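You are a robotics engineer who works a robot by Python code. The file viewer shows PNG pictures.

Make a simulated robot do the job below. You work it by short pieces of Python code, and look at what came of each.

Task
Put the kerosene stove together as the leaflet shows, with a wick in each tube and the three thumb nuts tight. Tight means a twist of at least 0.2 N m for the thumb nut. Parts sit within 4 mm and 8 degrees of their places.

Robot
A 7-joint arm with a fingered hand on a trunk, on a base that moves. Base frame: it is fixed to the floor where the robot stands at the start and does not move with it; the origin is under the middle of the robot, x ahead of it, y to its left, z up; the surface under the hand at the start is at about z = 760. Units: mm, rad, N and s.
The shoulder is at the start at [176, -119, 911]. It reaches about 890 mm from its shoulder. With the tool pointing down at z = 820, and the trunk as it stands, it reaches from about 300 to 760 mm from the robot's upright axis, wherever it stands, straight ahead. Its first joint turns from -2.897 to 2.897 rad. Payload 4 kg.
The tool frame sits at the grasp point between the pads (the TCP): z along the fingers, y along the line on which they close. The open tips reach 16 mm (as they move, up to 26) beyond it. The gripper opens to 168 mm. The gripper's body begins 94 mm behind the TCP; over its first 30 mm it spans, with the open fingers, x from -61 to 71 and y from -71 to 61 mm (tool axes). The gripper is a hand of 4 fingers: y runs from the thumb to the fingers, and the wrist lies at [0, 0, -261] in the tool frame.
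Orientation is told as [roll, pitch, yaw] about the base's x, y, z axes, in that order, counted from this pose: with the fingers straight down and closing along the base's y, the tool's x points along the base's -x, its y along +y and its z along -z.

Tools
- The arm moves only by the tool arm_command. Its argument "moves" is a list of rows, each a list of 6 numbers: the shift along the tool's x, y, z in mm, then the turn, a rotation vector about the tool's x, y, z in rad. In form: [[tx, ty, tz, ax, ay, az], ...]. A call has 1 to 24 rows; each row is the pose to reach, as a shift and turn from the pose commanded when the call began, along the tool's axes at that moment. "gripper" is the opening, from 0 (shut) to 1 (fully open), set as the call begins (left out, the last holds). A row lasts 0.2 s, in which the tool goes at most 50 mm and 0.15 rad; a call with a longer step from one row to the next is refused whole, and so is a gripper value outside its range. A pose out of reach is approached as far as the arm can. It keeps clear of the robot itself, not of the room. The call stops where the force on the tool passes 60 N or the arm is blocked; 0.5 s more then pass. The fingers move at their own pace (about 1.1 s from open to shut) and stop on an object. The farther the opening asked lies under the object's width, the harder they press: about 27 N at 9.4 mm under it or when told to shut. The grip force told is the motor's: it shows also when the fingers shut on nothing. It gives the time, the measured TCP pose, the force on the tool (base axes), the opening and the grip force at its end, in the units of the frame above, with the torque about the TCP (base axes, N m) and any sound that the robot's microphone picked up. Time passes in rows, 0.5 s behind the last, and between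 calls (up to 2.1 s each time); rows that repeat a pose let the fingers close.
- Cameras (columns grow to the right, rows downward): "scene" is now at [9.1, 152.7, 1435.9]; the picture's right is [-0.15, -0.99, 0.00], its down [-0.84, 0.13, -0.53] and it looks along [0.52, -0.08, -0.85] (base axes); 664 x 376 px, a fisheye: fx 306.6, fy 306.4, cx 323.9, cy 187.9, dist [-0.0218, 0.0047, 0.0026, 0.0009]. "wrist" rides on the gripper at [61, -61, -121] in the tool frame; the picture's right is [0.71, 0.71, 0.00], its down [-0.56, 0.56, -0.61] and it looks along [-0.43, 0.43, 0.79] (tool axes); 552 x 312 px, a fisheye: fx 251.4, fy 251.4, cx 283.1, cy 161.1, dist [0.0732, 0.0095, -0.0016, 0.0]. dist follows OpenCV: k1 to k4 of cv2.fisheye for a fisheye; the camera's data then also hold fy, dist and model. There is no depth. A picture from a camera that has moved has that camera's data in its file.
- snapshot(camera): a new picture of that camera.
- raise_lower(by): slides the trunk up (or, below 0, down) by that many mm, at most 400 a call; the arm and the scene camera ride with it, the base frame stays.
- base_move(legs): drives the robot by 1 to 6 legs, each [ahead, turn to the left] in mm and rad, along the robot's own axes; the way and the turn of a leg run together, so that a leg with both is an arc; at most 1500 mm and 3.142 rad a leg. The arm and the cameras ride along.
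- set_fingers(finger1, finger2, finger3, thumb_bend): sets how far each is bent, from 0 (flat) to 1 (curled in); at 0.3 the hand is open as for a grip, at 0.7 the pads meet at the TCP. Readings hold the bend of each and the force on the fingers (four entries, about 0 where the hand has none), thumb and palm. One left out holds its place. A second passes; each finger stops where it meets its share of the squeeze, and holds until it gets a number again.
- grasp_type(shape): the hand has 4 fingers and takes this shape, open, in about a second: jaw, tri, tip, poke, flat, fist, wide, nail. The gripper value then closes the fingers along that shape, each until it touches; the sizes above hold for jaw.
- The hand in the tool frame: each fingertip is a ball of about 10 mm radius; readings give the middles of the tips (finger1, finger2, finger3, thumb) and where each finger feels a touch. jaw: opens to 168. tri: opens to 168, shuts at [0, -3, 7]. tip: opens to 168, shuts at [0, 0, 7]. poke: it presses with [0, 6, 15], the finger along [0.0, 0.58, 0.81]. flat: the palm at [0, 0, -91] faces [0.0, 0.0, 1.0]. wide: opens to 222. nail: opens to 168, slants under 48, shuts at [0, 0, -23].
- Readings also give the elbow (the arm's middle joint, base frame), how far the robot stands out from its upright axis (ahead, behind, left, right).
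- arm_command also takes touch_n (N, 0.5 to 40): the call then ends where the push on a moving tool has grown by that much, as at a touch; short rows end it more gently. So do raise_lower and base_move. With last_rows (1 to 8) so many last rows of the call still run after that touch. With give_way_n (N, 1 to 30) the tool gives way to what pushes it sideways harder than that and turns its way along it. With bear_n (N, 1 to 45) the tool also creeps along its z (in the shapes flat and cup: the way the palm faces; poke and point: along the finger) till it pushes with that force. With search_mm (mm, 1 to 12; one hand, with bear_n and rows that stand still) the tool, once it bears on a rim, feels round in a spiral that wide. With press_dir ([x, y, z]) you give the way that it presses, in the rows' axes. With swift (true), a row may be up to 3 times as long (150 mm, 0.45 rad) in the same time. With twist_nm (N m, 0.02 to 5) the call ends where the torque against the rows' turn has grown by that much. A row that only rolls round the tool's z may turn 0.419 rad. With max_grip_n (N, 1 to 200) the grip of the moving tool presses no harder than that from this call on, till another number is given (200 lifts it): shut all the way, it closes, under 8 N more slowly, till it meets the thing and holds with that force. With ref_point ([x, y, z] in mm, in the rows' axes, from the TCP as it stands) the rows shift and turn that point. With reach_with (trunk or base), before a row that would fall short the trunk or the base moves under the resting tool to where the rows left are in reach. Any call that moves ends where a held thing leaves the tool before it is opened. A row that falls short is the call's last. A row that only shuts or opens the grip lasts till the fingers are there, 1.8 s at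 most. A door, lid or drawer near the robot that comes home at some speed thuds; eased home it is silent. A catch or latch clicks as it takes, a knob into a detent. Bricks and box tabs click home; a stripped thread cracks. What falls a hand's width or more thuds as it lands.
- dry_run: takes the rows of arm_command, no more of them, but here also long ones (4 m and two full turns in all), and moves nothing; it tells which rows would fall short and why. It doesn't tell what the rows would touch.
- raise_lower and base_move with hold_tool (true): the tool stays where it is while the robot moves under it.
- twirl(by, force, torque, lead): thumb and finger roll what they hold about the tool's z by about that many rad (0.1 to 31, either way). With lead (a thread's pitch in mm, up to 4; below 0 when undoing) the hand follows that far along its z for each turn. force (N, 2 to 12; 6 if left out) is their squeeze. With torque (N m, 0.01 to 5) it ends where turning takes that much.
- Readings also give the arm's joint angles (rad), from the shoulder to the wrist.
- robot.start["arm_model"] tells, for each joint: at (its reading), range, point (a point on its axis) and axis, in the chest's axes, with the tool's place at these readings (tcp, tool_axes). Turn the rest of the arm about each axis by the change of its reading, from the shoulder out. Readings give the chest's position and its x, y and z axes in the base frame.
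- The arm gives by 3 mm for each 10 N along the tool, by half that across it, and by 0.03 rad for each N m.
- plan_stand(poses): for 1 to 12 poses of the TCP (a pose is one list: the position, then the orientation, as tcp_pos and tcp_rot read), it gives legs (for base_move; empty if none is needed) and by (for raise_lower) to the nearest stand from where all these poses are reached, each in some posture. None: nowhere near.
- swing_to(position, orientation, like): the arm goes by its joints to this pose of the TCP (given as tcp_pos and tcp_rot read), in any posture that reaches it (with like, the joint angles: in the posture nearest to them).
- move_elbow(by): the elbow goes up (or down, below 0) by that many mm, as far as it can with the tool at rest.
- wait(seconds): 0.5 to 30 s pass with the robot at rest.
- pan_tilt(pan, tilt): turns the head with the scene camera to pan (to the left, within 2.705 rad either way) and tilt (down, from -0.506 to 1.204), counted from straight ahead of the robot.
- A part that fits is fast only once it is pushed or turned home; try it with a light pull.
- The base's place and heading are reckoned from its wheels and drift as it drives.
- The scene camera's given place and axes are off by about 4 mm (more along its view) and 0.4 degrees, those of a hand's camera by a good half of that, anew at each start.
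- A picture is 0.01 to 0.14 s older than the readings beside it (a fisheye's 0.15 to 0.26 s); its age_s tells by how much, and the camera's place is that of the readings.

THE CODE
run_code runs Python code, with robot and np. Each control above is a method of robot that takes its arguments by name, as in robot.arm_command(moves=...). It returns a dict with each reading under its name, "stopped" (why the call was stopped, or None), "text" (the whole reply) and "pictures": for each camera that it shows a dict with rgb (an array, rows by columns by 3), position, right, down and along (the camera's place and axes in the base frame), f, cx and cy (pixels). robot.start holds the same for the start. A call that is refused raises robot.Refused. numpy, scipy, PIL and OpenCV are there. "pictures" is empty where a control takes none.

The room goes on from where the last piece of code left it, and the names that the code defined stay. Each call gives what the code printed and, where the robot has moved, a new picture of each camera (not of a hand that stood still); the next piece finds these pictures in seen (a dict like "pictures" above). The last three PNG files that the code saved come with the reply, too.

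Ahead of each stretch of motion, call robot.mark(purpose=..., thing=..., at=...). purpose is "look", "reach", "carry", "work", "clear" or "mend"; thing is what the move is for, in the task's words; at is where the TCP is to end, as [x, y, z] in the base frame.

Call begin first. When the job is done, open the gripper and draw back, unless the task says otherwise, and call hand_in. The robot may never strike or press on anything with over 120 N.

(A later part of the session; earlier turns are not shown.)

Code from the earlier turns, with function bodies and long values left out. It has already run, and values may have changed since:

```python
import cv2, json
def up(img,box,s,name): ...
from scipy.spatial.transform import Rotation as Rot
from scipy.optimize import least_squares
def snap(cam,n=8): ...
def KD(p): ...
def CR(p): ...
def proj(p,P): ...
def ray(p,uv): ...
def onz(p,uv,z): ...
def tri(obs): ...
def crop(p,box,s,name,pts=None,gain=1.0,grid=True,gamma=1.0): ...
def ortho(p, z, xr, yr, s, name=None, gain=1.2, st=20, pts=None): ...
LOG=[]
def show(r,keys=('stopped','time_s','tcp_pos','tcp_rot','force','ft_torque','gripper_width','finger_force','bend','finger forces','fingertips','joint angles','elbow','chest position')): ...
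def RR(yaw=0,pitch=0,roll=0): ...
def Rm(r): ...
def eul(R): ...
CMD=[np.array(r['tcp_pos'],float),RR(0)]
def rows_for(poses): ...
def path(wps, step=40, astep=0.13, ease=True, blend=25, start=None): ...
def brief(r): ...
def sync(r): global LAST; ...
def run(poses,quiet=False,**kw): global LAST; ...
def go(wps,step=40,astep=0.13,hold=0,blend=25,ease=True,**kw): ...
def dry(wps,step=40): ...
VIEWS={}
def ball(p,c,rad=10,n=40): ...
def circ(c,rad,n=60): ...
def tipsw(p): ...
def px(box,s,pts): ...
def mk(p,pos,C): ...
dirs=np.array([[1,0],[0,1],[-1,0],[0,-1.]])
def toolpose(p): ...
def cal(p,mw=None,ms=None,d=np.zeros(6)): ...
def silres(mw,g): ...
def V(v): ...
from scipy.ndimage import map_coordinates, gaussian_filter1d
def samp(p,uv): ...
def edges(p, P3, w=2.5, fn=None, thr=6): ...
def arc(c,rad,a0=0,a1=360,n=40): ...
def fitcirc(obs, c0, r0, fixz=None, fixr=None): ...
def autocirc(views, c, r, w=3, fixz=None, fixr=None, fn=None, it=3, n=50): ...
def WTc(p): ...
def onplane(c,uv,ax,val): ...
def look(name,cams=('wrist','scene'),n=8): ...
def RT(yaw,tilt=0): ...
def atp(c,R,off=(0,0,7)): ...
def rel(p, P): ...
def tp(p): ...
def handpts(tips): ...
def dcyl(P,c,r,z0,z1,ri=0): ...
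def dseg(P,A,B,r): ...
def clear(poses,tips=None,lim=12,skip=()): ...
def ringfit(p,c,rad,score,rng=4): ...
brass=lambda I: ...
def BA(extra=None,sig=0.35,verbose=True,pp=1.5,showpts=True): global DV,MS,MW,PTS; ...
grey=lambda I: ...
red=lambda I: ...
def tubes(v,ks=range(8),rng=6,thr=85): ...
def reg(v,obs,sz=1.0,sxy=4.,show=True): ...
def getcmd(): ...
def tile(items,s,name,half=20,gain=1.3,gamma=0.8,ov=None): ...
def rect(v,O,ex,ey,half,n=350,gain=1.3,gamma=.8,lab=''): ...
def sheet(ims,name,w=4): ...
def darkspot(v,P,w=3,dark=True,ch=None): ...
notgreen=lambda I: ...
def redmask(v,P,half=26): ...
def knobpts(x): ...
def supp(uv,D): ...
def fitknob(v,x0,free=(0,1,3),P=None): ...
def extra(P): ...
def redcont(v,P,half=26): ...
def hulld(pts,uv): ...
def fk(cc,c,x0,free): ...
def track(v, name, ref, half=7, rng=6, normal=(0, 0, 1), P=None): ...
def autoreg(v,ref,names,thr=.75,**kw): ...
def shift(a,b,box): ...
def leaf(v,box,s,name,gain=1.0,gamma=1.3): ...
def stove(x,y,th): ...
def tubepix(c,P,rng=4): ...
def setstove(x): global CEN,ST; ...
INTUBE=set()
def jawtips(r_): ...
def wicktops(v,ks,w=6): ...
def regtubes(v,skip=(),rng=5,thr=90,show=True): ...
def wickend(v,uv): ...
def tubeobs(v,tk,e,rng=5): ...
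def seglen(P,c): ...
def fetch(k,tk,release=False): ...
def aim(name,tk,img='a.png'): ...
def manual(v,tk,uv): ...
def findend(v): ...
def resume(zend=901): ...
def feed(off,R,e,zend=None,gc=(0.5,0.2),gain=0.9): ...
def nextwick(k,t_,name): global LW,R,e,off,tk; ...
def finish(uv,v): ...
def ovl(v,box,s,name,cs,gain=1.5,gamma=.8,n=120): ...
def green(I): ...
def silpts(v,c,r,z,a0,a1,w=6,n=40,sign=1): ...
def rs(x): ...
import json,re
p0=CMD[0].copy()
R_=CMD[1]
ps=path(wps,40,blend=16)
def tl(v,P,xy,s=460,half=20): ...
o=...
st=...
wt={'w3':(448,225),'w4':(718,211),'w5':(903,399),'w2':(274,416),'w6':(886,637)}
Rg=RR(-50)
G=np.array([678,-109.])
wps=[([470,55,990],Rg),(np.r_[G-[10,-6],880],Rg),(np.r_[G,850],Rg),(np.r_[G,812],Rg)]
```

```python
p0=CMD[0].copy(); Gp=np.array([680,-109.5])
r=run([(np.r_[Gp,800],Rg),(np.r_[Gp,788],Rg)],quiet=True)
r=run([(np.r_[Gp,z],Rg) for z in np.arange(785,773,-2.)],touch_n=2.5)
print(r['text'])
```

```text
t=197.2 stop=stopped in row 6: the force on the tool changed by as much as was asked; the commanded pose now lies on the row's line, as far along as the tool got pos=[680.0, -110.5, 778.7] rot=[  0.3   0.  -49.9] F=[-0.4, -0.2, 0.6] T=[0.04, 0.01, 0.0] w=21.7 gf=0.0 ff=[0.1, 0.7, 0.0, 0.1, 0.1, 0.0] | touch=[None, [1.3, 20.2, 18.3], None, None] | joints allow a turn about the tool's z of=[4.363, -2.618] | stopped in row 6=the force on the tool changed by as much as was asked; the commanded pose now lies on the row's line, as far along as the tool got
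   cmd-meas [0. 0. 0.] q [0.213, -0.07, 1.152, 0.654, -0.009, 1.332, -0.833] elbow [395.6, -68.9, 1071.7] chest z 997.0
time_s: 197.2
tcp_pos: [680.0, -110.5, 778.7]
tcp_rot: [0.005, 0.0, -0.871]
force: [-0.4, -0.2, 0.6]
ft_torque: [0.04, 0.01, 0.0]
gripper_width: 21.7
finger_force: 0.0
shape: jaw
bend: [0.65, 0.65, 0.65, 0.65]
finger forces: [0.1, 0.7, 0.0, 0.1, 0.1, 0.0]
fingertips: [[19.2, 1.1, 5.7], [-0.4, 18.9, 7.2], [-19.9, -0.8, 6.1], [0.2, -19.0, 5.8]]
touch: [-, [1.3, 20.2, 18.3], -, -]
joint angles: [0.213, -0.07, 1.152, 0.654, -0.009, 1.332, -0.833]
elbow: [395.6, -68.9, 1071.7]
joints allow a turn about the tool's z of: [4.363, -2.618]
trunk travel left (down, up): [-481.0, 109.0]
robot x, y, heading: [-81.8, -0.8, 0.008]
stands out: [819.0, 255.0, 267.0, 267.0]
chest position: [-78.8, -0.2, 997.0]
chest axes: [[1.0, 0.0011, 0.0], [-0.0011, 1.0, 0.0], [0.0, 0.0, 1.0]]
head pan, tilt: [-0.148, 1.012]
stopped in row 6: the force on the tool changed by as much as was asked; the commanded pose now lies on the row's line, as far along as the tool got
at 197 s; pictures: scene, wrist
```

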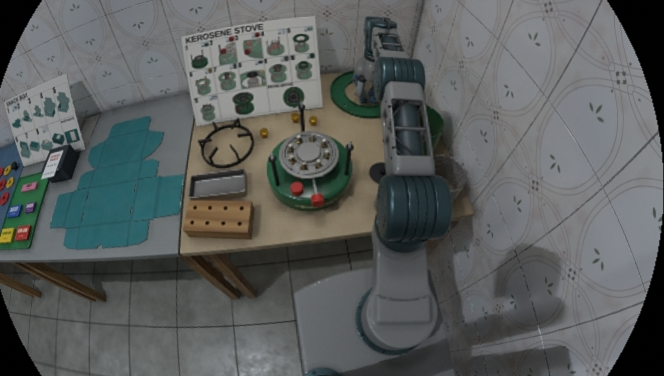

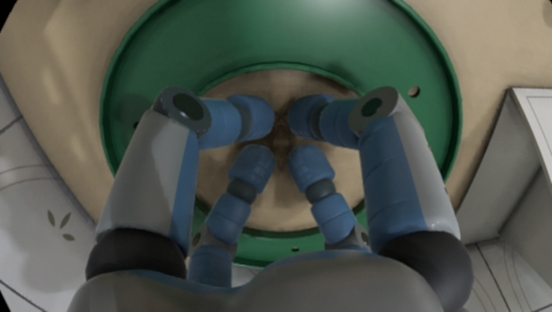

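```python
CMD[0]=getcmd(); CMD[1]=Rg; print(CMD[0]); zt=CMD[0][2]
P=np.r_[Gp,zt+0.8]
robot.mark(purpose='reach',thing='top ring',at=[float(a) for a in P])
r=run([(P,Rg)]*2,gripper=0.57,max_grip_n=200); print(r['fingertips'],r['bend'])
look('51',('wrist',)); crop(VIEWS['W51'],(60,0,500,290),2,'a.png',gain=1.4,gamma=.85)
```

```text
[ 679.54 -110.13  777.95]
t=198.1 stop=None pos=[679.3, -110.2, 780.5] rot=[  0.3  -0.1 -49.9] F=[1.6, 0.6, 2.3] T=[0.0, 0.12, 0.05] w=95.2 gf=0.1 ff=[1.4, 0.1, 0.0, 0.0, 1.4, 0.1] | touch=[[64.1, -2.1, 10.9], None, None, [4.5, -64.8, 10.9]] | joints allow a turn about the tool's z of=[4.363, -2.618]
   cmd-meas [ 0.7   0.7  -1.75] q [0.213, -0.072, 1.143, 0.663, -0.005, 1.332, -0.834] elbow [394.9, -69.1, 1073.5] chest z 997.1
[[55.9, 0.3, 7.1], [0.6, 58.0, 5.6], [-56.9, 0.2, 6.7], [0.2, -56.5, 8.1]] [0.48, 0.47, 0.48, 0.47]
51 cmd [ 680.   -109.5   778.75] read [ 679.3 -110.2  780.5] cam [ 677.64 -109.85  779.12] [ -0.01   0.07 -50.02]
at 198 s; pictures: scene, wrist, a.png
```

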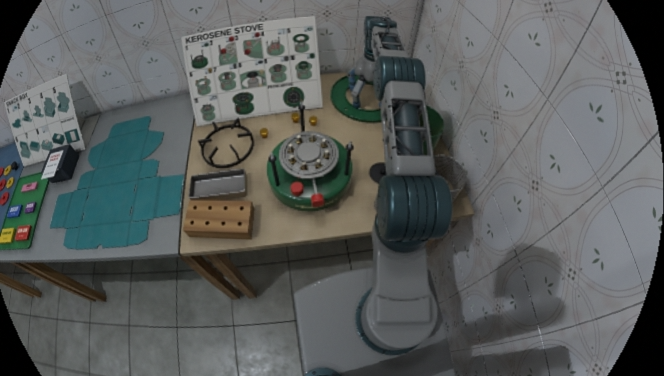

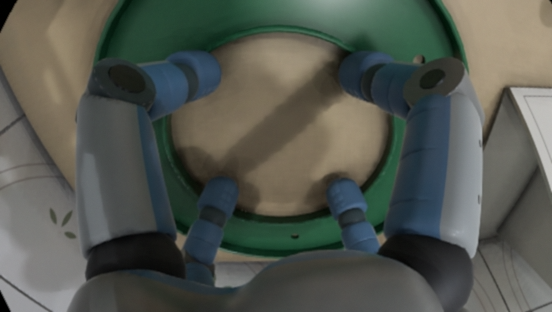

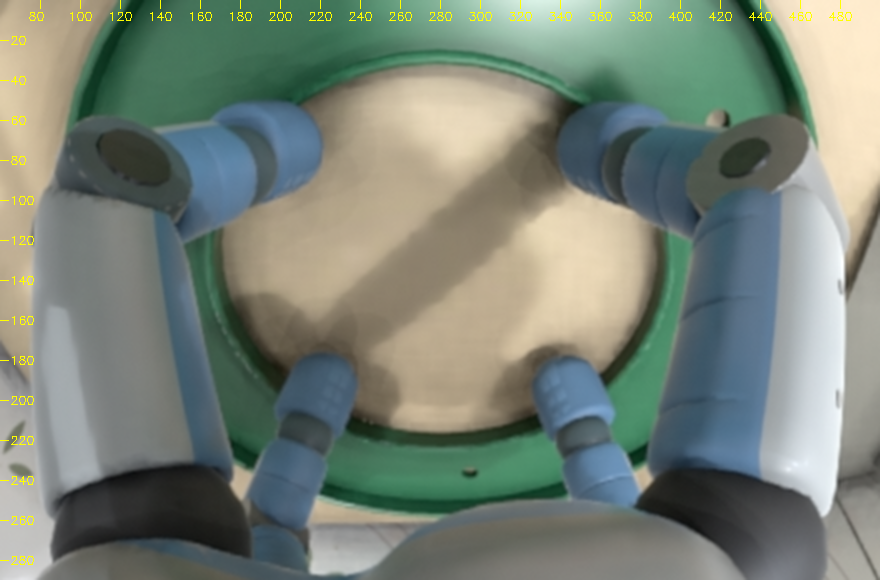

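```python
P=np.r_[Gp,zt-0.3]
r=run([(P,Rg)]*2,gripper=0.70); print(r['fingertips'],r['bend'])
look('52',('wrist',)); crop(VIEWS['W52'],(60,0,500,290),2,'a.png',gain=1.4,gamma=.85)
```

```text
t=199.3 stop=None pos=[680.1, -111.0, 780.8] rot=[  0.1   0.1 -50. ] F=[3.0, -0.3, 9.7] T=[0.02, 0.33, 0.01] w=114.7 gf=0.1 ff=[5.5, 1.9, 0.6, 0.0, 5.4, 0.1] | touch=[[72.0, -3.8, 12.5], [-4.3, 72.2, 12.8], [-73.7, -3.5, 12.7], [-4.2, -74.4, 12.2]] | joints allow a turn about the tool's z of=[4.363, -2.618]
   cmd-meas [-0.1   1.5  -3.15] q [0.209, -0.068, 1.152, 0.641, -0.007, 1.349, -0.833] elbow [397.2, -71.8, 1068.4] chest z 997.1
[[66.6, -0.1, 7.2], [-0.2, 66.5, 6.6], [-67.0, 0.2, 7.5], [0.3, -67.5, 5.7]] [0.43, 0.43, 0.43, 0.43]
52 cmd [ 680.   -109.5   777.65] read [ 680.1 -111.   780.8] cam [ 678.69 -109.66  781.65] [  0.07   0.11 -50.07]
at 199 s; pictures: scene, wrist, a.png
```

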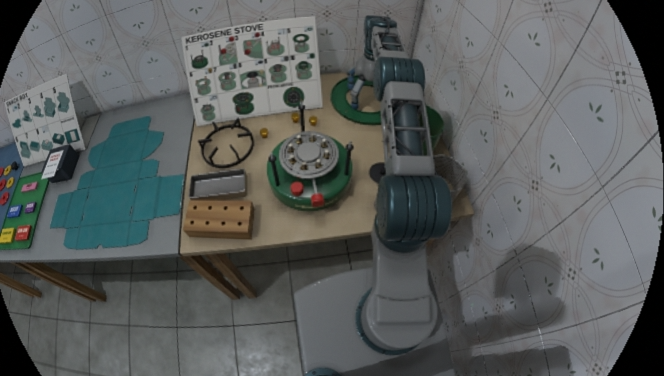

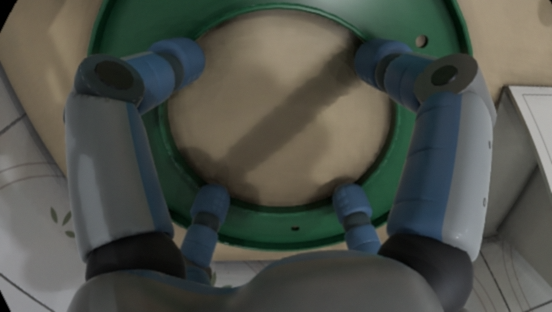

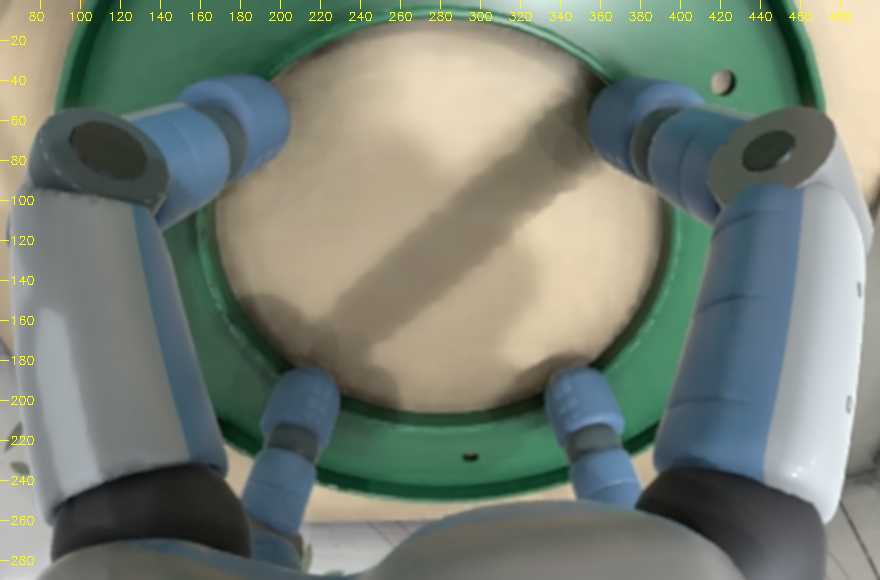

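```python
rows=[]
for l in LOG:
    m=re.search(r'fingertips: (\[\[.*?\]\])',l); t_=re.search(r'touch: (\[.*\])',l)
    if m and t_:
        T=np.array(json.loads(m.group(1))); tt=json.loads(re.sub(r'-(?=[,\]])','null',t_.group(1))); ff=json.loads(re.search(r'finger forces: (\[.*\])',l).group(1)); tm=re.search(r'time_s: (\S+)',l).group(1); sh=re.search(r'shape: (\S+)',l).group(1)
        for k in range(4):
            if tt[k] is not None:
                d=dirs[k]; e_=np.array(tt[k])-T[k]; rows.append((float(tm),k,T[k][:2]@d,e_[:2]@d,e_[0]*-d[1]+e_[1]*d[0],e_[2],ff[k if k<3 else 4]))
rows=np.array(rows); 
for r_ in rows:
    if r_[0]<100 or r_[0]>190: print(np.round(r_,1).tolist())
print(rows[(rows[:,0]>100)&(rows[:,0]<190)][:,2:].mean(0))
crop(VIEWS['W52'],(80,20,220,130),8,'a.png',gain=1.6,gamma=.8)
crop(VIEWS['W52'],(170,170,390,270),6,'b.png',gain=1.6,gamma=.8)
```

```text
[17.4, 1.0, 24.4, -6.4, 0.7, 0.2, 6.8]
[17.4, 3.0, 17.7, -6.1, -0.2, -0.2, 6.9]
[18.9, 1.0, 24.4, -6.3, -0.1, 0.1, 6.8]
[18.9, 3.0, 17.7, -6.1, 0.2, 0.3, 6.8]
[19.6, 1.0, 24.4, -6.4, 0.6, -0.3, 6.8]
[19.6, 3.0, 17.7, -6.8, -0.9, 0.3, 6.8]
[21.8, 1.0, 22.9, -6.7, -0.6, 1.1, 5.8]
[21.8, 3.0, 20.6, -6.4, 0.7, 0.4, 5.4]
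[23.1, 1.0, 26.2, -7.2, -0.4, -1.3, 8.7]
[23.1, 3.0, 17.1, -8.2, 0.1, 0.5, 8.4]
[31.1, 3.0, 11.9, 0.3, 3.3, 10.9, 2.2]
[46.0, 1.0, 25.1, -7.0, 0.8, -1.4, 6.3]
[46.0, 3.0, 17.5, -7.3, 0.7, 0.8, 6.3]
[46.9, 1.0, 25.1, -7.1, 1.0, -1.3, 6.3]
[46.9, 3.0, 17.5, -8.1, 0.3, 1.6, 6.3]
[48.8, 1.0, 25.1, -7.2, 0.7, -1.1, 6.8]
[48.8, 3.0, 17.5, -8.9, 0.4, 1.1, 6.1]
[51.7, 1.0, 25.8, -7.3, -0.3, -0.9, 6.6]
[51.7, 3.0, 15.8, -7.1, 0.5, 0.9, 5.4]
[53.3, 1.0, 23.4, -6.1, -0.0, -1.5, 5.1]
[53.3, 3.0, 14.5, -6.0, -0.8, 0.9, 4.5]
[60.5, 0.0, 22.5, -5.9, 0.3, -0.1, 7.7]
[60.5, 1.0, 23.7, -5.1, -0.1, 0.0, 5.0]
[60.5, 3.0, 18.4, -8.7, -0.7, 0.9, 2.2]
[63.1, 1.0, 22.6, -5.5, -0.5, -0.1, 8.1]
[63.1, 3.0, 18.2, -8.3, -0.1, 0.1, 4.5]
[64.2, 1.0, 21.0, -4.7, 0.8, -0.1, 5.8]
[64.2, 3.0, 20.6, -8.3, -0.6, 1.6, 3.4]
[68.3, 0.0, 29.4, -5.4, 0.9, -0.3, 10.7]
[68.3, 1.0, 13.0, -1.6, -4.6, -0.7, 7.1]
[68.3, 3.0, 18.8, -8.5, 5.9, -0.5, 0.8]
[77.5, 3.0, 8.6, 1.5, -7.2, -1.8, 15.3]
[86.8, 0.0, 12.5, -6.2, -0.1, 0.7, 5.4]
[86.8, 1.0, 12.1, -6.7, 0.7, 1.4, 7.1]
[86.8, 2.0, 9.9, -7.2, 0.2, 0.7, 6.0]
[86.8, 3.0, 11.0, -7.6, 1.5, -0.8, 7.2]
[89.7, 0.0, 12.5, -6.3, 0.3, 0.6, 5.4]
[89.7, 1.0, 12.1, -7.6, -0.4, -0.2, 7.2]
[89.7, 2.0, 9.9, -6.2, 0.3, -0.4, 6.0]
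[89.7, 3.0, 11.0, -7.1, 0.9, -0.3, 7.2]
[90.6, 0.0, 12.5, -5.9, 0.8, 0.5, 5.4]
[90.6, 1.0, 12.1, -7.4, 0.6, -0.4, 7.2]
[90.6, 2.0, 9.9, -7.0, -0.1, 0.5, 6.0]
[90.6, 3.0, 11.0, -7.0, 0.8, -0.2, 7.2]
[95.0, 0.0, 12.5, -6.1, 0.2, 0.0, 5.1]
[95.0, 1.0, 12.1, -6.7, 0.2, 0.0, 7.6]
[95.0, 2.0, 9.9, -6.9, -0.1, -0.1, 6.3]
[95.0, 3.0, 11.0, -7.2, 1.0, 0.2, 6.8]
[197.2, 1.0, 18.9, 1.3, -1.7, 11.1, 0.7]
[198.1, 0.0, 55.9, 8.2, -2.4, 3.8, 1.4]
[198.1, 3.0, 56.5, 8.3, 4.3, 2.8, 1.4]
[199.3, 0.0, 66.6, 5.4, -3.7, 5.3, 5.5]
[199.3, 1.0, 66.5, 5.7, 4.1, 6.2, 1.9]
[199.3, 2.0, 67.0, 6.7, 3.7, 5.2, 0.6]
[199.3, 3.0, 67.5, 6.9, -4.5, 6.5, 5.4]
[11.35 -6.96  0.03  0.01  7.33]
at 199 s; pictures: a.png, b.png
```

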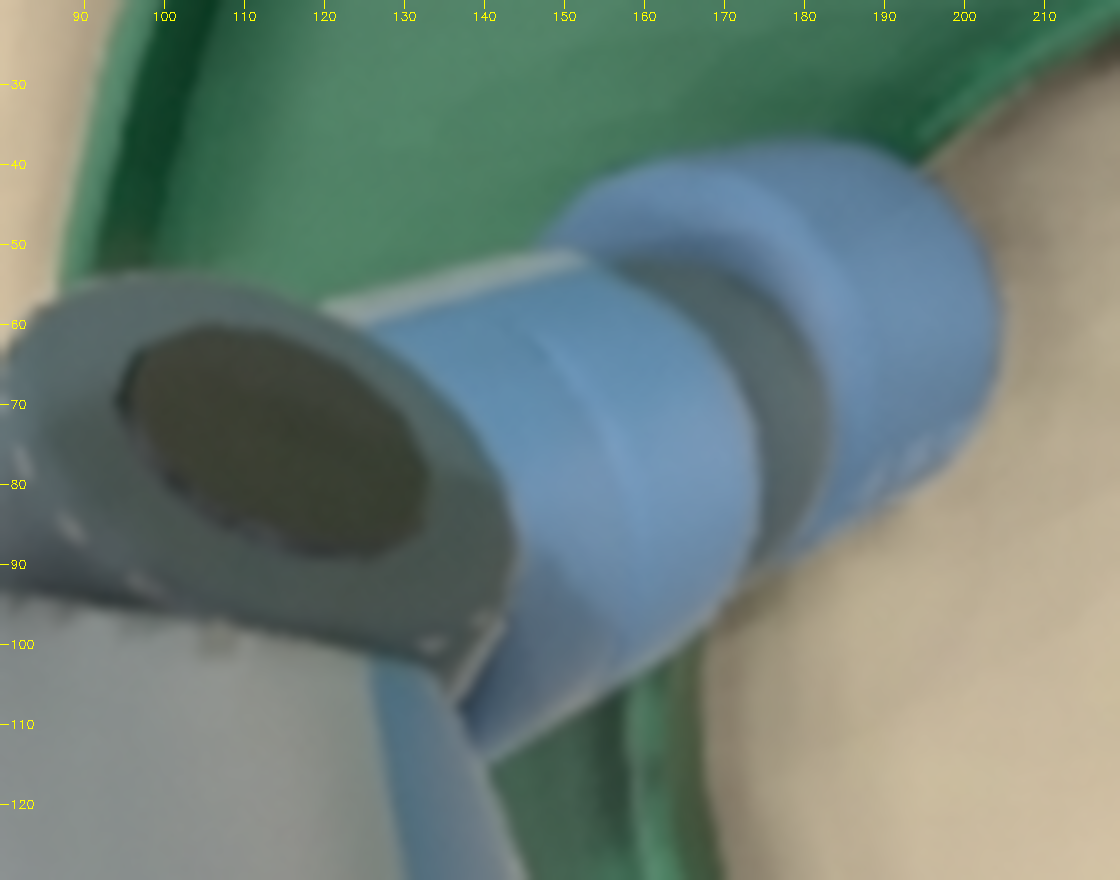

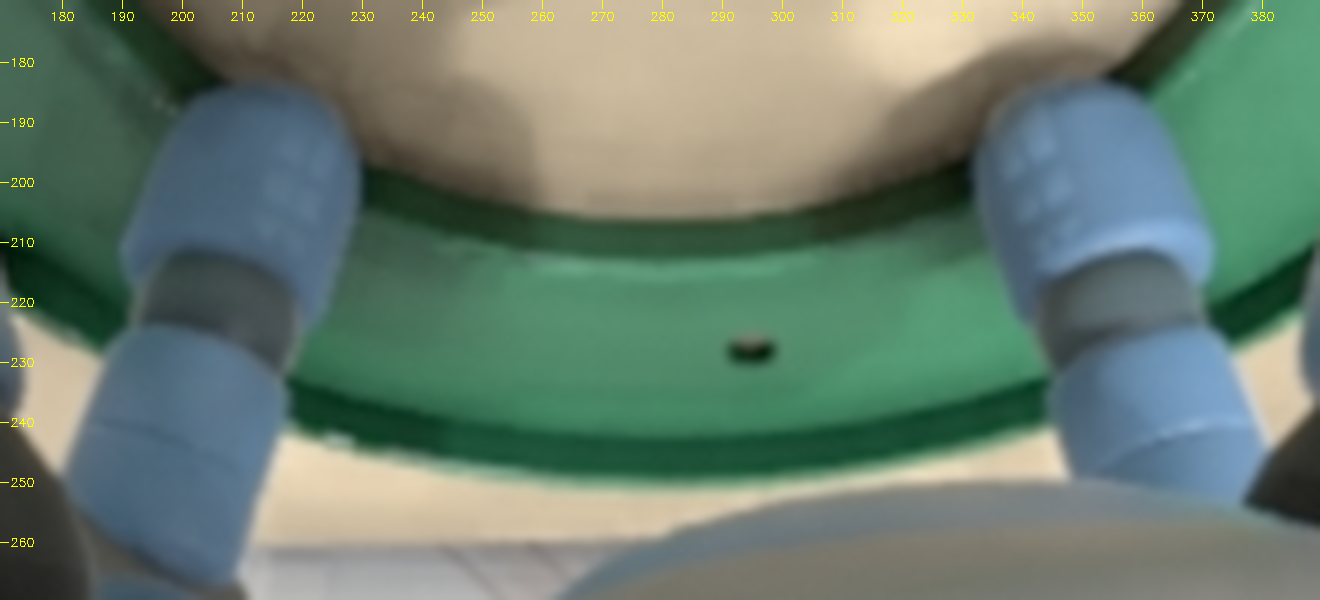

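```python
p=V('W52')
c1,r1,e1,n1=autocirc([(p,100,260),(p,-30,30)],[679,-110,768.3],74,w=3,fixz=768.3); print(c1,r1,e1,n1)
Rn=RR(-87.5); B=np.array([680-100.2,-110-4.4])
robot.mark(purpose='mend',thing='top ring',at=[float(B[0]),float(B[1]),825.])
wps=[(np.r_[Gp,805],Rg),(np.r_[B,825],Rn)]
print(clear([(np.r_[B,825],Rn)],[[124,0,-13],[0,94,7],[-124,0,-13],[0,-94,7]],lim=40))
r=run([(CMD[0].copy(),Rg)]+path(wps,35,blend=12),gripper=0.45)
r=robot.grasp_type(shape='nail'); LAST=r; LOG.append(r['text']); print(r['text'])
```

```text
[ 679.09 -109.22  768.3 ] 74.56915873693553 0.30030849482737526 77
{'casing': (14.4, 'f4dist', [580.0, -114.0, 825.0])}
t=201.5 stop=None pos=[580.0, -113.8, 825.3] rot=[  0.3  -0.2 -87.6] F=[0.1, 0.0, 0.9] T=[-0.02, -0.02, 0.01] w=75.4 gf=0.1 ff=[0.1, 0.1, 0.0, 0.0, 0.0, 0.1] | joints allow a turn about the tool's z of=[3.316, -2.967]
   cmd-meas [-0.2 -0.6 -0.3] q [0.209, -0.031, 0.583, 1.503, 0.003, 1.049, -0.223] elbow [315.2, -66.6, 1198.4] chest z 997.0
time_s: 202.4
tcp_pos: [580.4, -113.9, 825.0]
tcp_rot: [0.004, -0.005, -1.524]
force: [-0.5, 0.4, 0.0]
ft_torque: [0.01, -0.04, -0.01]
gripper_width: 166.7
finger_force: 0.0
shape: nail
bend: [0.12, 0.31, 0.11, 0.3]
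finger forces: [0.0, 0.0, 0.1, 0.1, 0.1, 0.0]
fingertips: [[115.6, -0.7, -5.9], [0.2, 92.1, 7.4], [-117.1, 0.7, -6.2], [0.2, -93.3, 7.0]]
joint angles: [0.209, -0.031, 0.586, 1.497, 0.005, 1.052, -0.227]
elbow: [318.2, -63.8, 1193.7]
trunk travel left (down, up): [-481.0, 109.0]
robot x, y, heading: [-81.8, -0.8, 0.008]
stands out: [762.0, 255.0, 267.0, 267.0]
chest position: [-78.8, -0.2, 997.0]
chest axes: [[1.0, 0.0011, -0.0001], [-0.0011, 1.0, 0.0], [0.0001, 0.0, 1.0]]
head pan, tilt: [-0.148, 1.012]
at 202 s; pictures: scene, wrist
```

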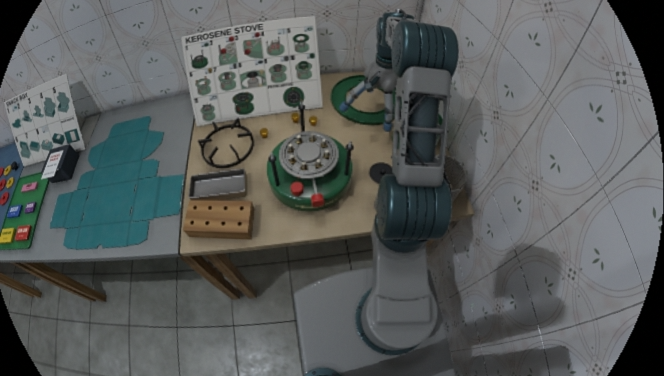

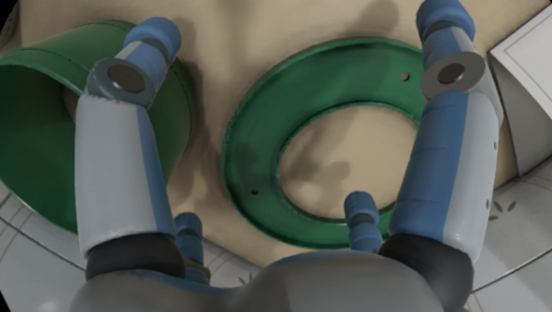

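```python
robot.mark(purpose='reach',thing='top ring',at=[float(B[0]),float(B[1]),780.])
r=run([(np.r_[B,z],Rn) for z in (823,820,817,814,812,812)],gripper=0.375); print(r['fingertips'],r['bend'])
look('53'); crop(VIEWS['W53'],(60,0,500,290),2.5,'a.png',gain=1.6,gamma=.8)
```

```text
t=204.1 stop=None pos=[581.5, -112.8, 811.8] rot=[  0.2  -0.3 -87.3] F=[0.4, -0.7, -0.3] T=[0.01, 0.01, -0.01] w=65.2 gf=0.2 ff=[0.0, 0.0, 0.0, 0.0, 0.0, 0.1] | joints allow a turn about the tool's z of=[3.316, -2.967]
   cmd-meas [-1.7 -1.6  0.2] q [0.209, -0.031, 0.611, 1.506, 0.003, 1.021, -0.225] elbow [320.0, -64.7, 1189.8] chest z 997.0
[[124.0, -0.6, -13.4], [-0.1, 41.7, -0.2], [-123.6, -0.7, -12.4], [0.3, -40.6, -2.9]] [0.04, 0.55, 0.05, 0.46]
53 cmd [ 579.8 -114.4  812. ] read [ 581.5 -112.8  811.8] cam [ 579.81 -113.95  813.19] [  0.14  -0.13 -87.49]
at 204 s; pictures: scene, wrist, a.png
```

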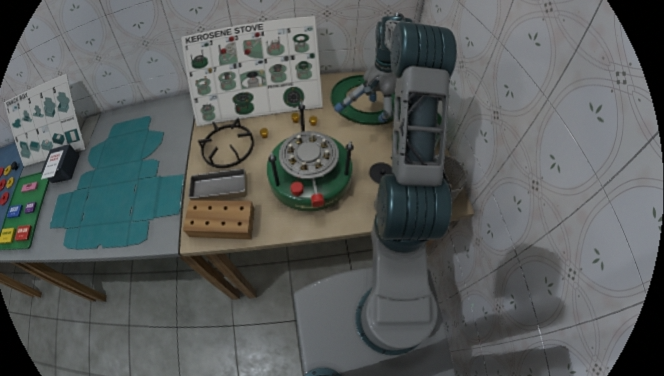

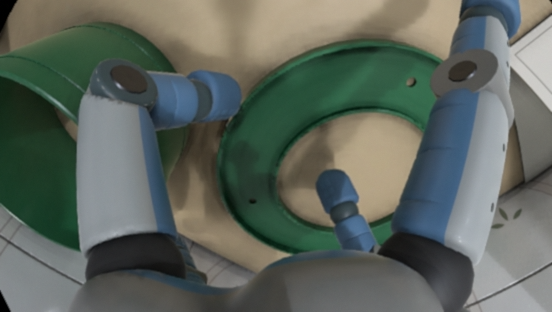

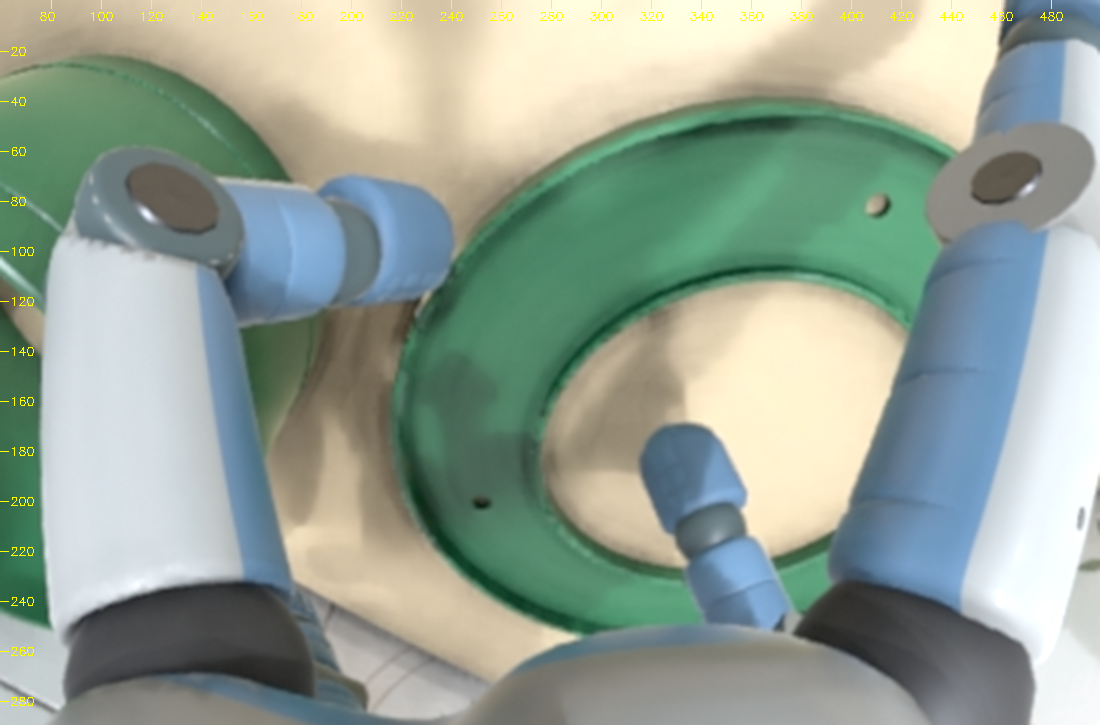

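```python
p=V('W53'); C=np.array([679.1,-109.2])
ob=silpts('W53',C,126.5,760.5,120,175,w=4); ot=silpts('W53',C,126.5,771,205,290,w=4); it=silpts('W53',C,74.3,768.3,100,200,w=4,sign=-1); ib=silpts('W53',C,74.3,760.5,250,300,w=4,sign=-1)
print(len(ob),len(ot),len(it),len(ib))
for nm,uv,z in (('ob',ob,760.5),('ot',ot,771),('it',it,768.3),('ib',ib,760.5)):
    Q=onz(p,uv,z); e_=Q[:,:2]-C; print(nm,np.round(np.degrees(np.arctan2(e_[:,1],e_[:,0]))[::5]),np.round(np.linalg.norm(e_,axis=1)[::5],1))
tile([('W53',onz(p,np.array([411,81.]),763)),('W53',onz(p,np.array([252,200.]),763)),('W52',onz(V('W52'),np.array([421,41.]),763)),('W52',onz(V('W52'),np.array([295,228.]),763))],350,'a.png',half=10,gain=1.6)
```

```text
40 28 36 40
ob [120. 127. 134. 141. 148. 155. 162. 169.] [124.5 124.5 124.5 124.6 124.7 124.7 125.  125.2]
ot [-153. -118. -106.  -96.  -84.  -73.] [127.6 128.4 129.2 129.3 130.5 131.4]
it [ 100.  118.  131.  146.  159.  175. -173. -160.] [72.  74.3 74.3 71.8 71.9 72.2 73.3 74. ]
ib [-109. -103.  -96.  -90.  -83.  -77.  -70.  -64.] [76.5 76.8 77.  77.5 77.7 77.9 78.1 78. ]
at 204 s; pictures: a.png
```

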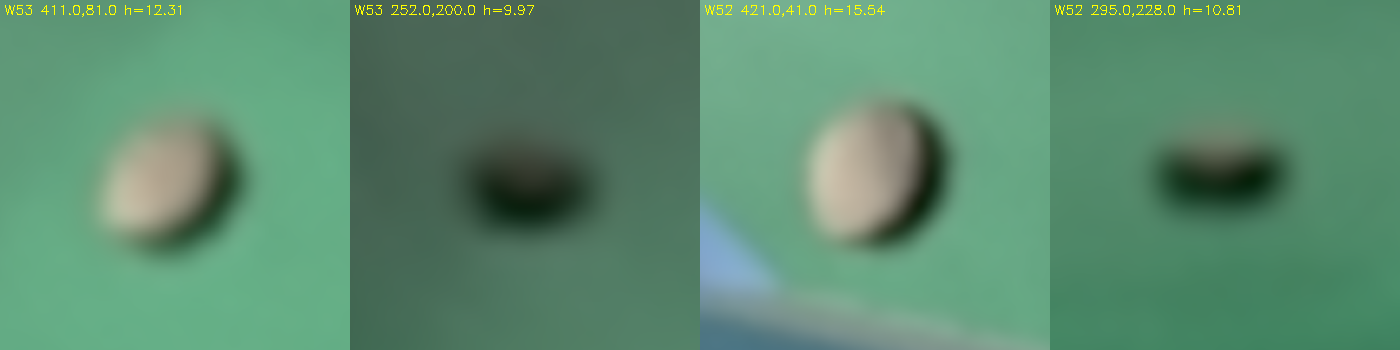

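```python
RG=dict(ro=126.5,ho=10.4,ri=74.2,hi=7.7,hp=2.8,rh=99.)
def ringT(x): return x[:3],Rot.from_rotvec([x[3],x[4],0]).as_matrix()@Rot.from_euler('z',x[5]).as_matrix()
def ringcam(p,x):  # the camera in the ring's own frame (origin under its middle, x toward hole F)
    t,R=ringT(x); return mk(p,R.T@(p['position']-t),R.T@CR(p))
def rsil(p,r,z,a0,a1,w=4,n=40,sign=1,mask=None):
    uv=proj(p,arc([0,0,z],r,a0,a1,n)); t=np.gradient(uv,axis=0); t/=np.linalg.norm(t,axis=1,keepdims=True); nn=np.stack([t[:,1],-t[:,0]],1)
    uo=proj(p,arc([0,0,z],r+sign,a0,a1,n)); nn*=np.sign(((uo-uv)*nn).sum(1))[:,None]
    s=np.arange(-w,w+.01,.2); I=samp(p,uv[:,None]+nn[:,None]*s[None,:,None]); out=[]
    for i in range(n):
        if not(2<uv[i,0]<548 and 2<uv[i,1]<308): continue
        if mask is not None and mask[int(uv[i,1]),int(uv[i,0])]: continue
        G=gaussian_filter1d(I[i,:,0],3,order=1); j=G.argmax()
        if j<5 or j>len(s)-6: continue
        if G[j]*5>6 and I[i,-1,0]>=I[i,-1,2]-8 and I[i,0,1]>I[i,0,0]+2 and I[i,0,1]>I[i,0,2]: out.append(uv[i]+nn[i]*s[j])
    return np.array(out).reshape(-1,2)
def cres(p,uv,r,z):
    Q=onz(p,uv,z); e_=Q[:,:2]; L=np.linalg.norm(e_,axis=1,keepdims=True); Q2=np.c_[e_/L*r,Q[:,2]]
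    tt=np.c_[-e_[:,1]/L[:,0],e_[:,0]/L[:,0],0*L]; a=proj(p,Q2); tg=proj(p,Q2+tt*.1)-a; tg/=np.linalg.norm(tg,axis=1,keepdims=True)
    return (uv-a)[:,0]*tg[:,1]-(uv-a)[:,1]*tg[:,0]
HA={'F':0,'L':120,'R':240}
def hole(k,z=None): return np.array([RG['rh']*np.cos(np.radians(HA[k])),RG['rh']*np.sin(np.radians(HA[k])),RG['hp'] if z is None else z])
def handmask(p):
    I=p['f32']; b=((I[...,2]>I[...,0]+12)&(I[...,2]>I[...,1]+4)).astype(np.uint8); return cv2.dilate(b,np.ones((7,7),np.uint8))>0
def ringpose(p,x0,holes,level=False,ws=(6,3,2.5),name=None,mask=None):
    x=np.array(x0,float); sc=np.array([1,1,1,.01,.01,.01]); mask=handmask(p) if mask is None else mask
    for w in ws:
        q=ringcam(p,x); az=np.degrees(np.arctan2(q['position'][1],q['position'][0])); d=np.linalg.norm(q['position'][:2]); ao=np.degrees(np.arccos(min(RG['ro']/d,1))); ai=np.degrees(np.arccos(min(RG['ri']/d,1)))
        sets=[(RG['ro'],RG['ho'],az+ao+5,az+360-ao-5,1,70),(RG['ri'],0,az+ai+15,az+360-ai-15,-1,50)]
        if ao>12: sets.append((RG['ro'],0,az-ao+5,az+ao-5,1,20))
        if ai>12: sets.append((RG['ri'],RG['hi'],az-ai+5,az+ai-5,-1,25))
        E=[(rsil(q,r_,z_,a0,a1,w,n,sg,mask),r_,z_) for r_,z_,a0,a1,sg,n in sets]; E=[e_ for e_ in E if len(e_[0])]
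        def rs(y):
            q=ringcam(p,y*sc); o=[cres(q,*e_) for e_ in E]+[3*(proj(q,hole(k))-u) for k,u in holes.items()]
            return np.concatenate(o+[y[3:5]*(10 if level else 1e-3)])
        s=least_squares(rs,x/sc,loss='cauchy',f_scale=.6); x=s.x*sc
    q=ringcam(p,x); print('ring',x[:3],np.degrees(x[3:]),'n',[len(e_[0]) for e_ in E],'med',np.median(abs(s.fun)).round(2),'holes',{k:(proj(q,hole(k))-u).round(2).tolist() for k,u in holes.items()})
    if name: crop(p,(60,0,500,290),2.5,name,pts=np.vstack([e_[0] for e_ in E]+[proj(q,circ(hole(k),4.2,10)) for k in HA]),gain=1.6,gamma=.8)
    return x
H53={'L':tl('W53',onz(V('W53'),np.array([411,81.]),763),(170,188),350,10),'R':tl('W53',onz(V('W53'),np.array([252,200.]),763),(178,188),350,10)}
H52={'L':tl('W52',onz(V('W52'),np.array([421,41.]),763),(177,175),350,10),'F':tl('W52',onz(V('W52'),np.array([295,228.]),763),(170,170),350,10)}
x52=ringpose(V('W52'),[679,-109,760.5,0,0,.045],H52)
x53=ringpose(V('W53'),[680,-112,760.5,0,0,.045],H53,name='a.png'); x53l=ringpose(V('W53'),x53,H53,level=True)
print(tp(V('W53'))[0],tp(V('W52'))[0])
```

```text
ring [ 678.91 -111.25  761.23] [0.64 0.07 2.91] n [19, 28, 22] med 0.26 holes {'L': [-4.69, 1.78], 'F': [0.02, -1.45]}
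ring [ 679.36 -111.24  762.78] [0.37 0.11 2.98] n [19, 21, 17, 25] med 0.22 holes {'L': [-2.07, 2.49], 'R': [2.47, -0.03]}
ring [ 679.66 -111.42  762.15] [0.01 0.   2.9 ] n [19, 21, 17, 25] med 0.23 holes {'L': [-2.62, 2.33], 'R': [2.53, -0.02]}
[ 579.81 -113.95  813.19] [ 678.69 -109.66  781.65]
at 204 s; pictures: a.png
```

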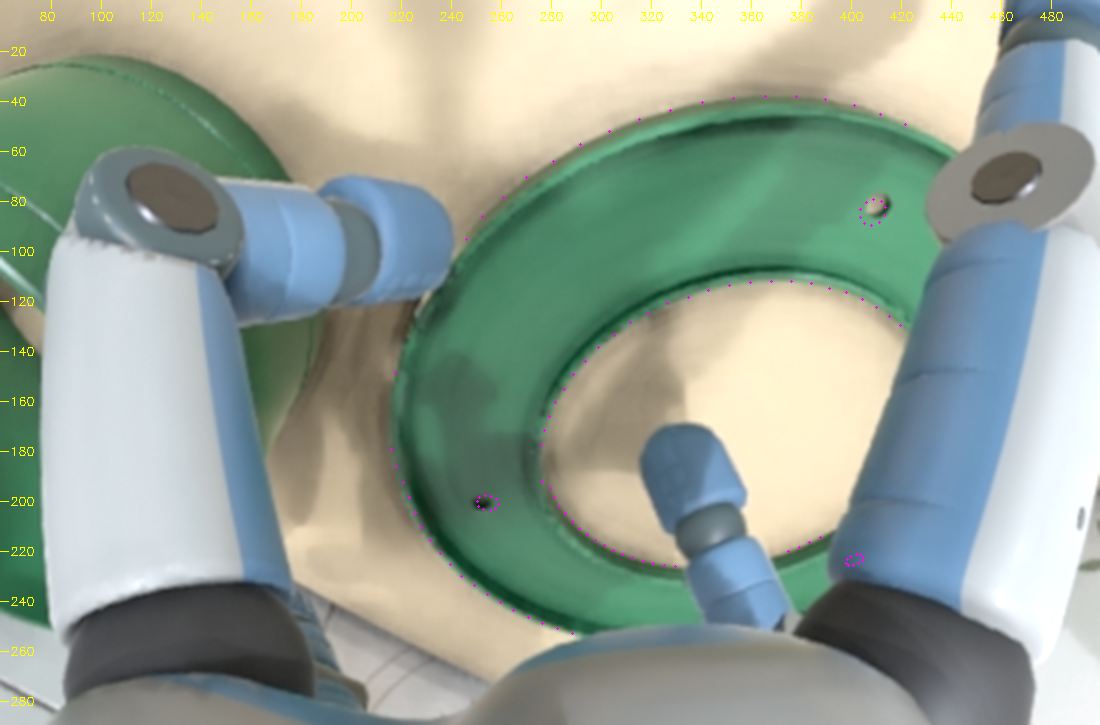

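```python
def holecen(p,u0,w=9):
    # middle of everything that differs from the green plate near u0
    u=np.array(u0,float)
    for it in range(3):
        g=np.arange(-w,w+.01,.25); X,Y=np.meshgrid(g+u[0],g+u[1]); I=samp(p,np.stack([X,Y],-1)); rr=np.hypot(X-u[0],Y-u[1]); gi=I[...,1]-I[...,0]
        bg=np.median(gi[(rr>w*.85)&(rr<w)]); D=np.clip((bg-gi)/(0.5*bg),0,1); m=(D>.5)&(rr<w*.9); u=np.array([X[m].mean(),Y[m].mean()])
    return u
H50={'L':holecen(V('W50'),(395.5,78)),'F':holecen(V('W50'),(296,224),6)}
print(H50,H52,holecen(V('W52'),H52['L'],11),holecen(V('W52'),H52['F'],7),H53,holecen(V('W53'),H53['L']),holecen(V('W53'),H53['R'],7))
x50=ringpose(V('W50'),[709,-112.5,760.5,0,0,.045],H50)
def getE(p,x,w=3):
    mask=handmask(p); q=ringcam(p,x); az=np.degrees(np.arctan2(q['position'][1],q['position'][0])); d=np.linalg.norm(q['position'][:2]); ao=np.degrees(np.arccos(min(RG['ro']/d,1))); ai=np.degrees(np.arccos(min(RG['ri']/d,1)))
    sets={'ot':(RG['ro'],RG['ho'],az+ao+5,az+360-ao-5,1,90),'ib':(RG['ri'],0,az+ai+15,az+360-ai-15,-1,60)}
    if ao>12: sets['ob']=(RG['ro'],0,az-ao+5,az+ao-5,1,25)
    if ai>12: sets['it']=(RG['ri'],RG['hi'],az-ai+5,az+ai-5,-1,25)
    E={k:rsil(q,r_,z_,a0,a1,w,n,sg,mask) for k,(r_,z_,a0,a1,sg,n) in sets.items()}; return {k:a for k,a in E.items() if len(a)}
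H19={'R':holecen(V('W19'),(48,53),7),'L':holecen(V('W19'),(192,160),7),'F':holecen(V('W19'),(82,188),5)}
x19=ringpose(V('W19'),[710,-114,760.5,0,0,.045],H19)
DAT=[('W50',x50,H50),('W52',x52,H52),('W53',x53,H53),('W19',x19,H19)]; EE=[getE(V(v),x) for v,x,h in DAT]; CAMS=[V(v) for v,x,h in DAT]
sc=np.array([1,1,1,.01,.01,.01])
def rs(y):
    ro,ho,ri,hi,hb,hp=y[:6]; o=[]
    for i,(v,x,h) in enumerate(DAT):
        xx=y[6+6*i:12+6*i]; q=ringcam(CAMS[i],xx*sc)
        for k,a in EE[i].items(): o.append(cres(q,a,*dict(ot=(ro,ho),ob=(ro,0),it=(ri,hi),ib=(ri,hb))[k]))
        for k,u in h.items(): o.append(2*(proj(q,hole(k,hp))-u))
        o.append(xx[3:5]*1.0)
    return np.concatenate(o)
s=least_squares(rs,np.r_[123,10,72,8,0,3,np.concatenate([x/sc for v,x,h in DAT])],loss='soft_l1',f_scale=.4); print(s.x[:6]); print(s.x[6:].reshape(-1,6)); print(np.median(abs(s.fun)))
for i,(v,x,h) in enumerate(DAT): q=ringcam(CAMS[i],s.x[6+6*i:12+6*i]*sc); print(v,{k:(proj(q,hole(k,s.x[5]))-u).round(2).tolist() for k,u in h.items()})
```

```text
{'L': array([395.18,  77.72]), 'F': array([295.86, 223.9 ])} {'L': array([421.23,  41.05]), 'F': array([294.72, 227.73])} [421.12  40.84] [294.84 227.56] {'L': array([410.69,  81.95]), 'R': array([252.19, 200.77])} [410.61  81.45] [251.73 199.77]
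ring [ 708.86 -111.59  761.36] [0.26 0.78 2.94] n [31, 20, 22] med 0.2 holes {'L': [-2.19, 2.59], 'F': [0.0, -1.64]}
ring [ 710.33 -114.22  760.5 ] [-0.33  0.28  2.32] n [50, 30, 13, 10] med 0.13 holes {'R': [1.18, 2.1], 'L': [-2.38, -0.04], 'F': [-0.01, -1.66]}
[123.76   9.86  71.95   6.72   0.15   2.57]
[[ 705.99 -111.44  765.22    0.63    0.73    5.42]
 [ 676.48 -110.76  765.35    0.7     0.42    4.5 ]
 [ 675.93 -110.21  766.31    0.15   -0.14    4.1 ]
 [ 705.28 -113.54  765.09   -0.41    0.23    4.65]]
0.18713017504722124
W50 {'L': [0.12, 0.13], 'F': [0.44, -0.17]}
W52 {'L': [0.07, -0.08], 'F': [-0.05, 0.14]}
W53 {'L': [-0.21, 0.04], 'R': [-0.06, -0.35]}
W19 {'R': [-0.26, -0.03], 'L': [-0.25, -0.13], 'F': [-0.16, -0.48]}
at 204 s; pictures: none, as the robot has not moved
```

```python
RG.update(ro=123.76,ho=9.86,ri=71.95,hi=6.72,hp=2.57,rh=99.1)
B=np.array([578.1,-114.9])
r=run([(np.r_[B,z],Rn) for z in (803,790,782)],gripper=0.35,quiet=True)
r=run([(np.r_[B,z],Rn) for z in np.arange(779,761,-2.5)],touch_n=3); print(r['fingertips'],r['bend'])
look('54',('wrist',)); crop(VIEWS['W54'],(60,0,500,290),2.5,'a.png',gain=1.6,gamma=.8)
```

```text
t=207.2 stop=None pos=[577.4, -113.9, 761.9] rot=[  0.2  -0.3 -87.3] F=[0.3, -0.5, 1.0] T=[-0.02, 0.05, -0.01] w=59.0 gf=0.1 ff=[0.0, 0.1, 0.1, 0.0, 1.3, 0.0] | touch=[None, None, None, [2.1, -37.2, 1.3]] | joints allow a turn about the tool's z of=[3.316, -2.967]
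   cmd-meas [ 0.7 -1.  -0.4] q [0.211, -0.03, 0.695, 1.559, 0.003, 0.885, -0.227] elbow [336.3, -68.2, 1175.6] chest z 997.1
[[124.6, -0.5, -13.5], [0.1, 39.0, -9.8], [-124.0, 0.2, -12.8], [0.0, -39.0, -9.6]] [0.06, 0.58, 0.05, 0.45]
54 cmd [ 578.1 -114.9  761.5] read [ 577.4 -113.9  761.9] cam [ 578.33 -114.42  761.73] [  0.08  -0.05 -87.45]
at 207 s; pictures: scene, wrist, a.png
```

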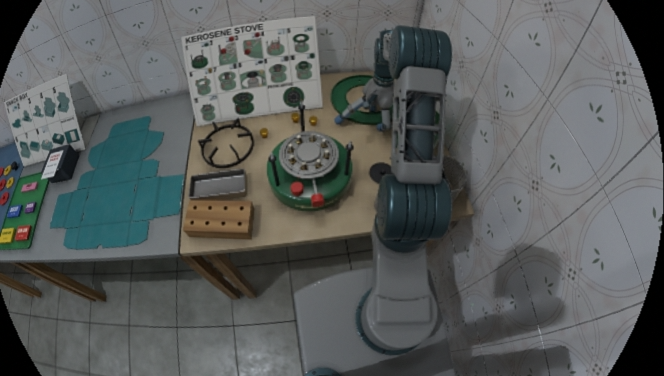

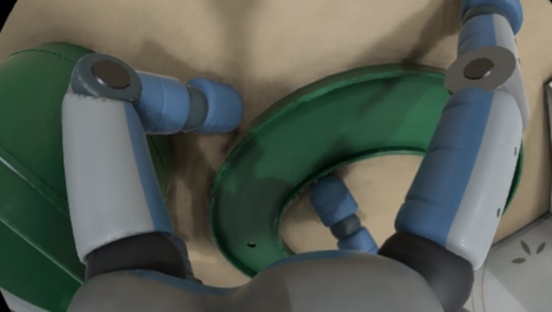

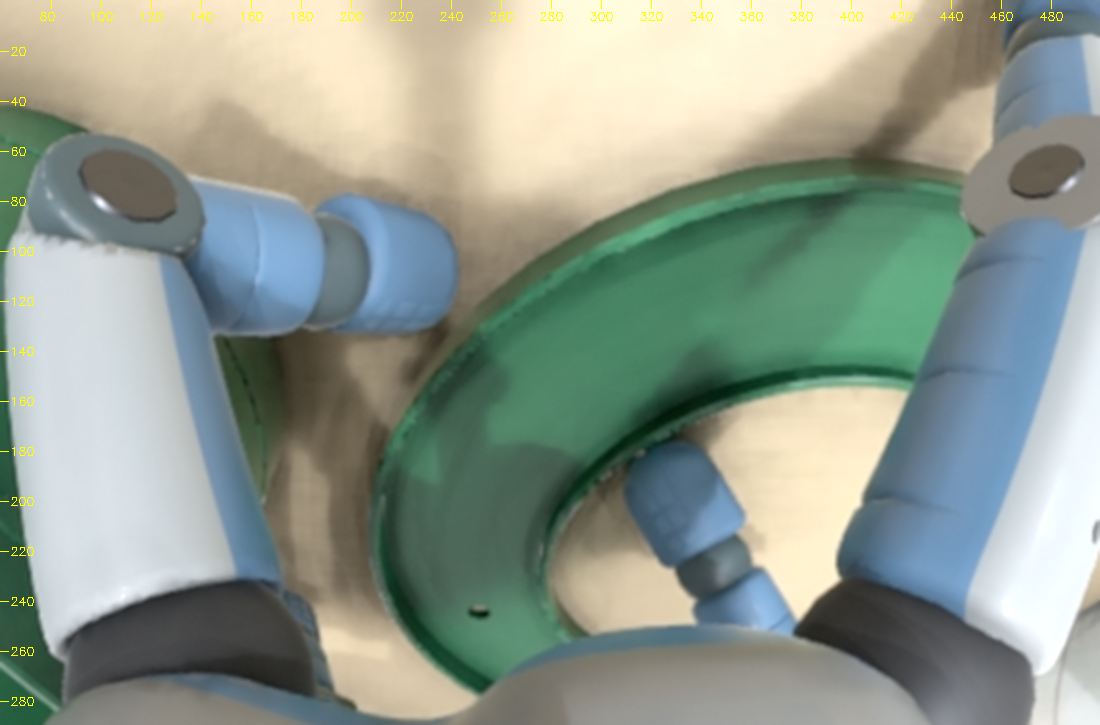

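```python
for v in ('S0','S49'):
    p=V(v)
    for z in (766,771):
        c1,r1,e1,n1=autocirc([(p,60,120),(p,240,300)] if v=='S0' else [(p,60,120),(p,240,300)],[707,-114,z],125,w=2.5,fixz=z,fn=lambda I:I[...,0]); print(v,z,c1,r1,e1,n1)
H54={'R':holecen(V('W54'),(251,244),7)}
x54=ringpose(V('W54'),[676,-110.5,765.3,0,0,.044],H54,level=True,name='a.png')
crop(VIEWS['W54'],(190,60,400,260),5,'b.png',gain=2.2,gamma=.8)
crop(VIEWS['W6'],(170,160,260,260),10,'c.png',gain=1.2,gamma=1)
```

```text
S0 766 [ 709.16 -115.63  766.  ] 126.76885290836391 0.3031800768546198 100
S0 771 [ 704.06 -113.62  771.  ] 125.82320463033489 0.29248609711737406 100
S49 766 [ 691.07 -116.12  766.  ] 132.97976422639715 0.4071095206034556 33
S49 771 [ 696.17 -117.73  771.  ] 129.3229959462674 0.2600481046073584 25
ring [ 677.82 -109.55  763.94] [   0.35   -0.   -575.24] n [23, 6, 10, 16] med 0.11 holes {'R': [197.09, 0.0]}
at 207 s; pictures: a.png, b.png, c.png
```

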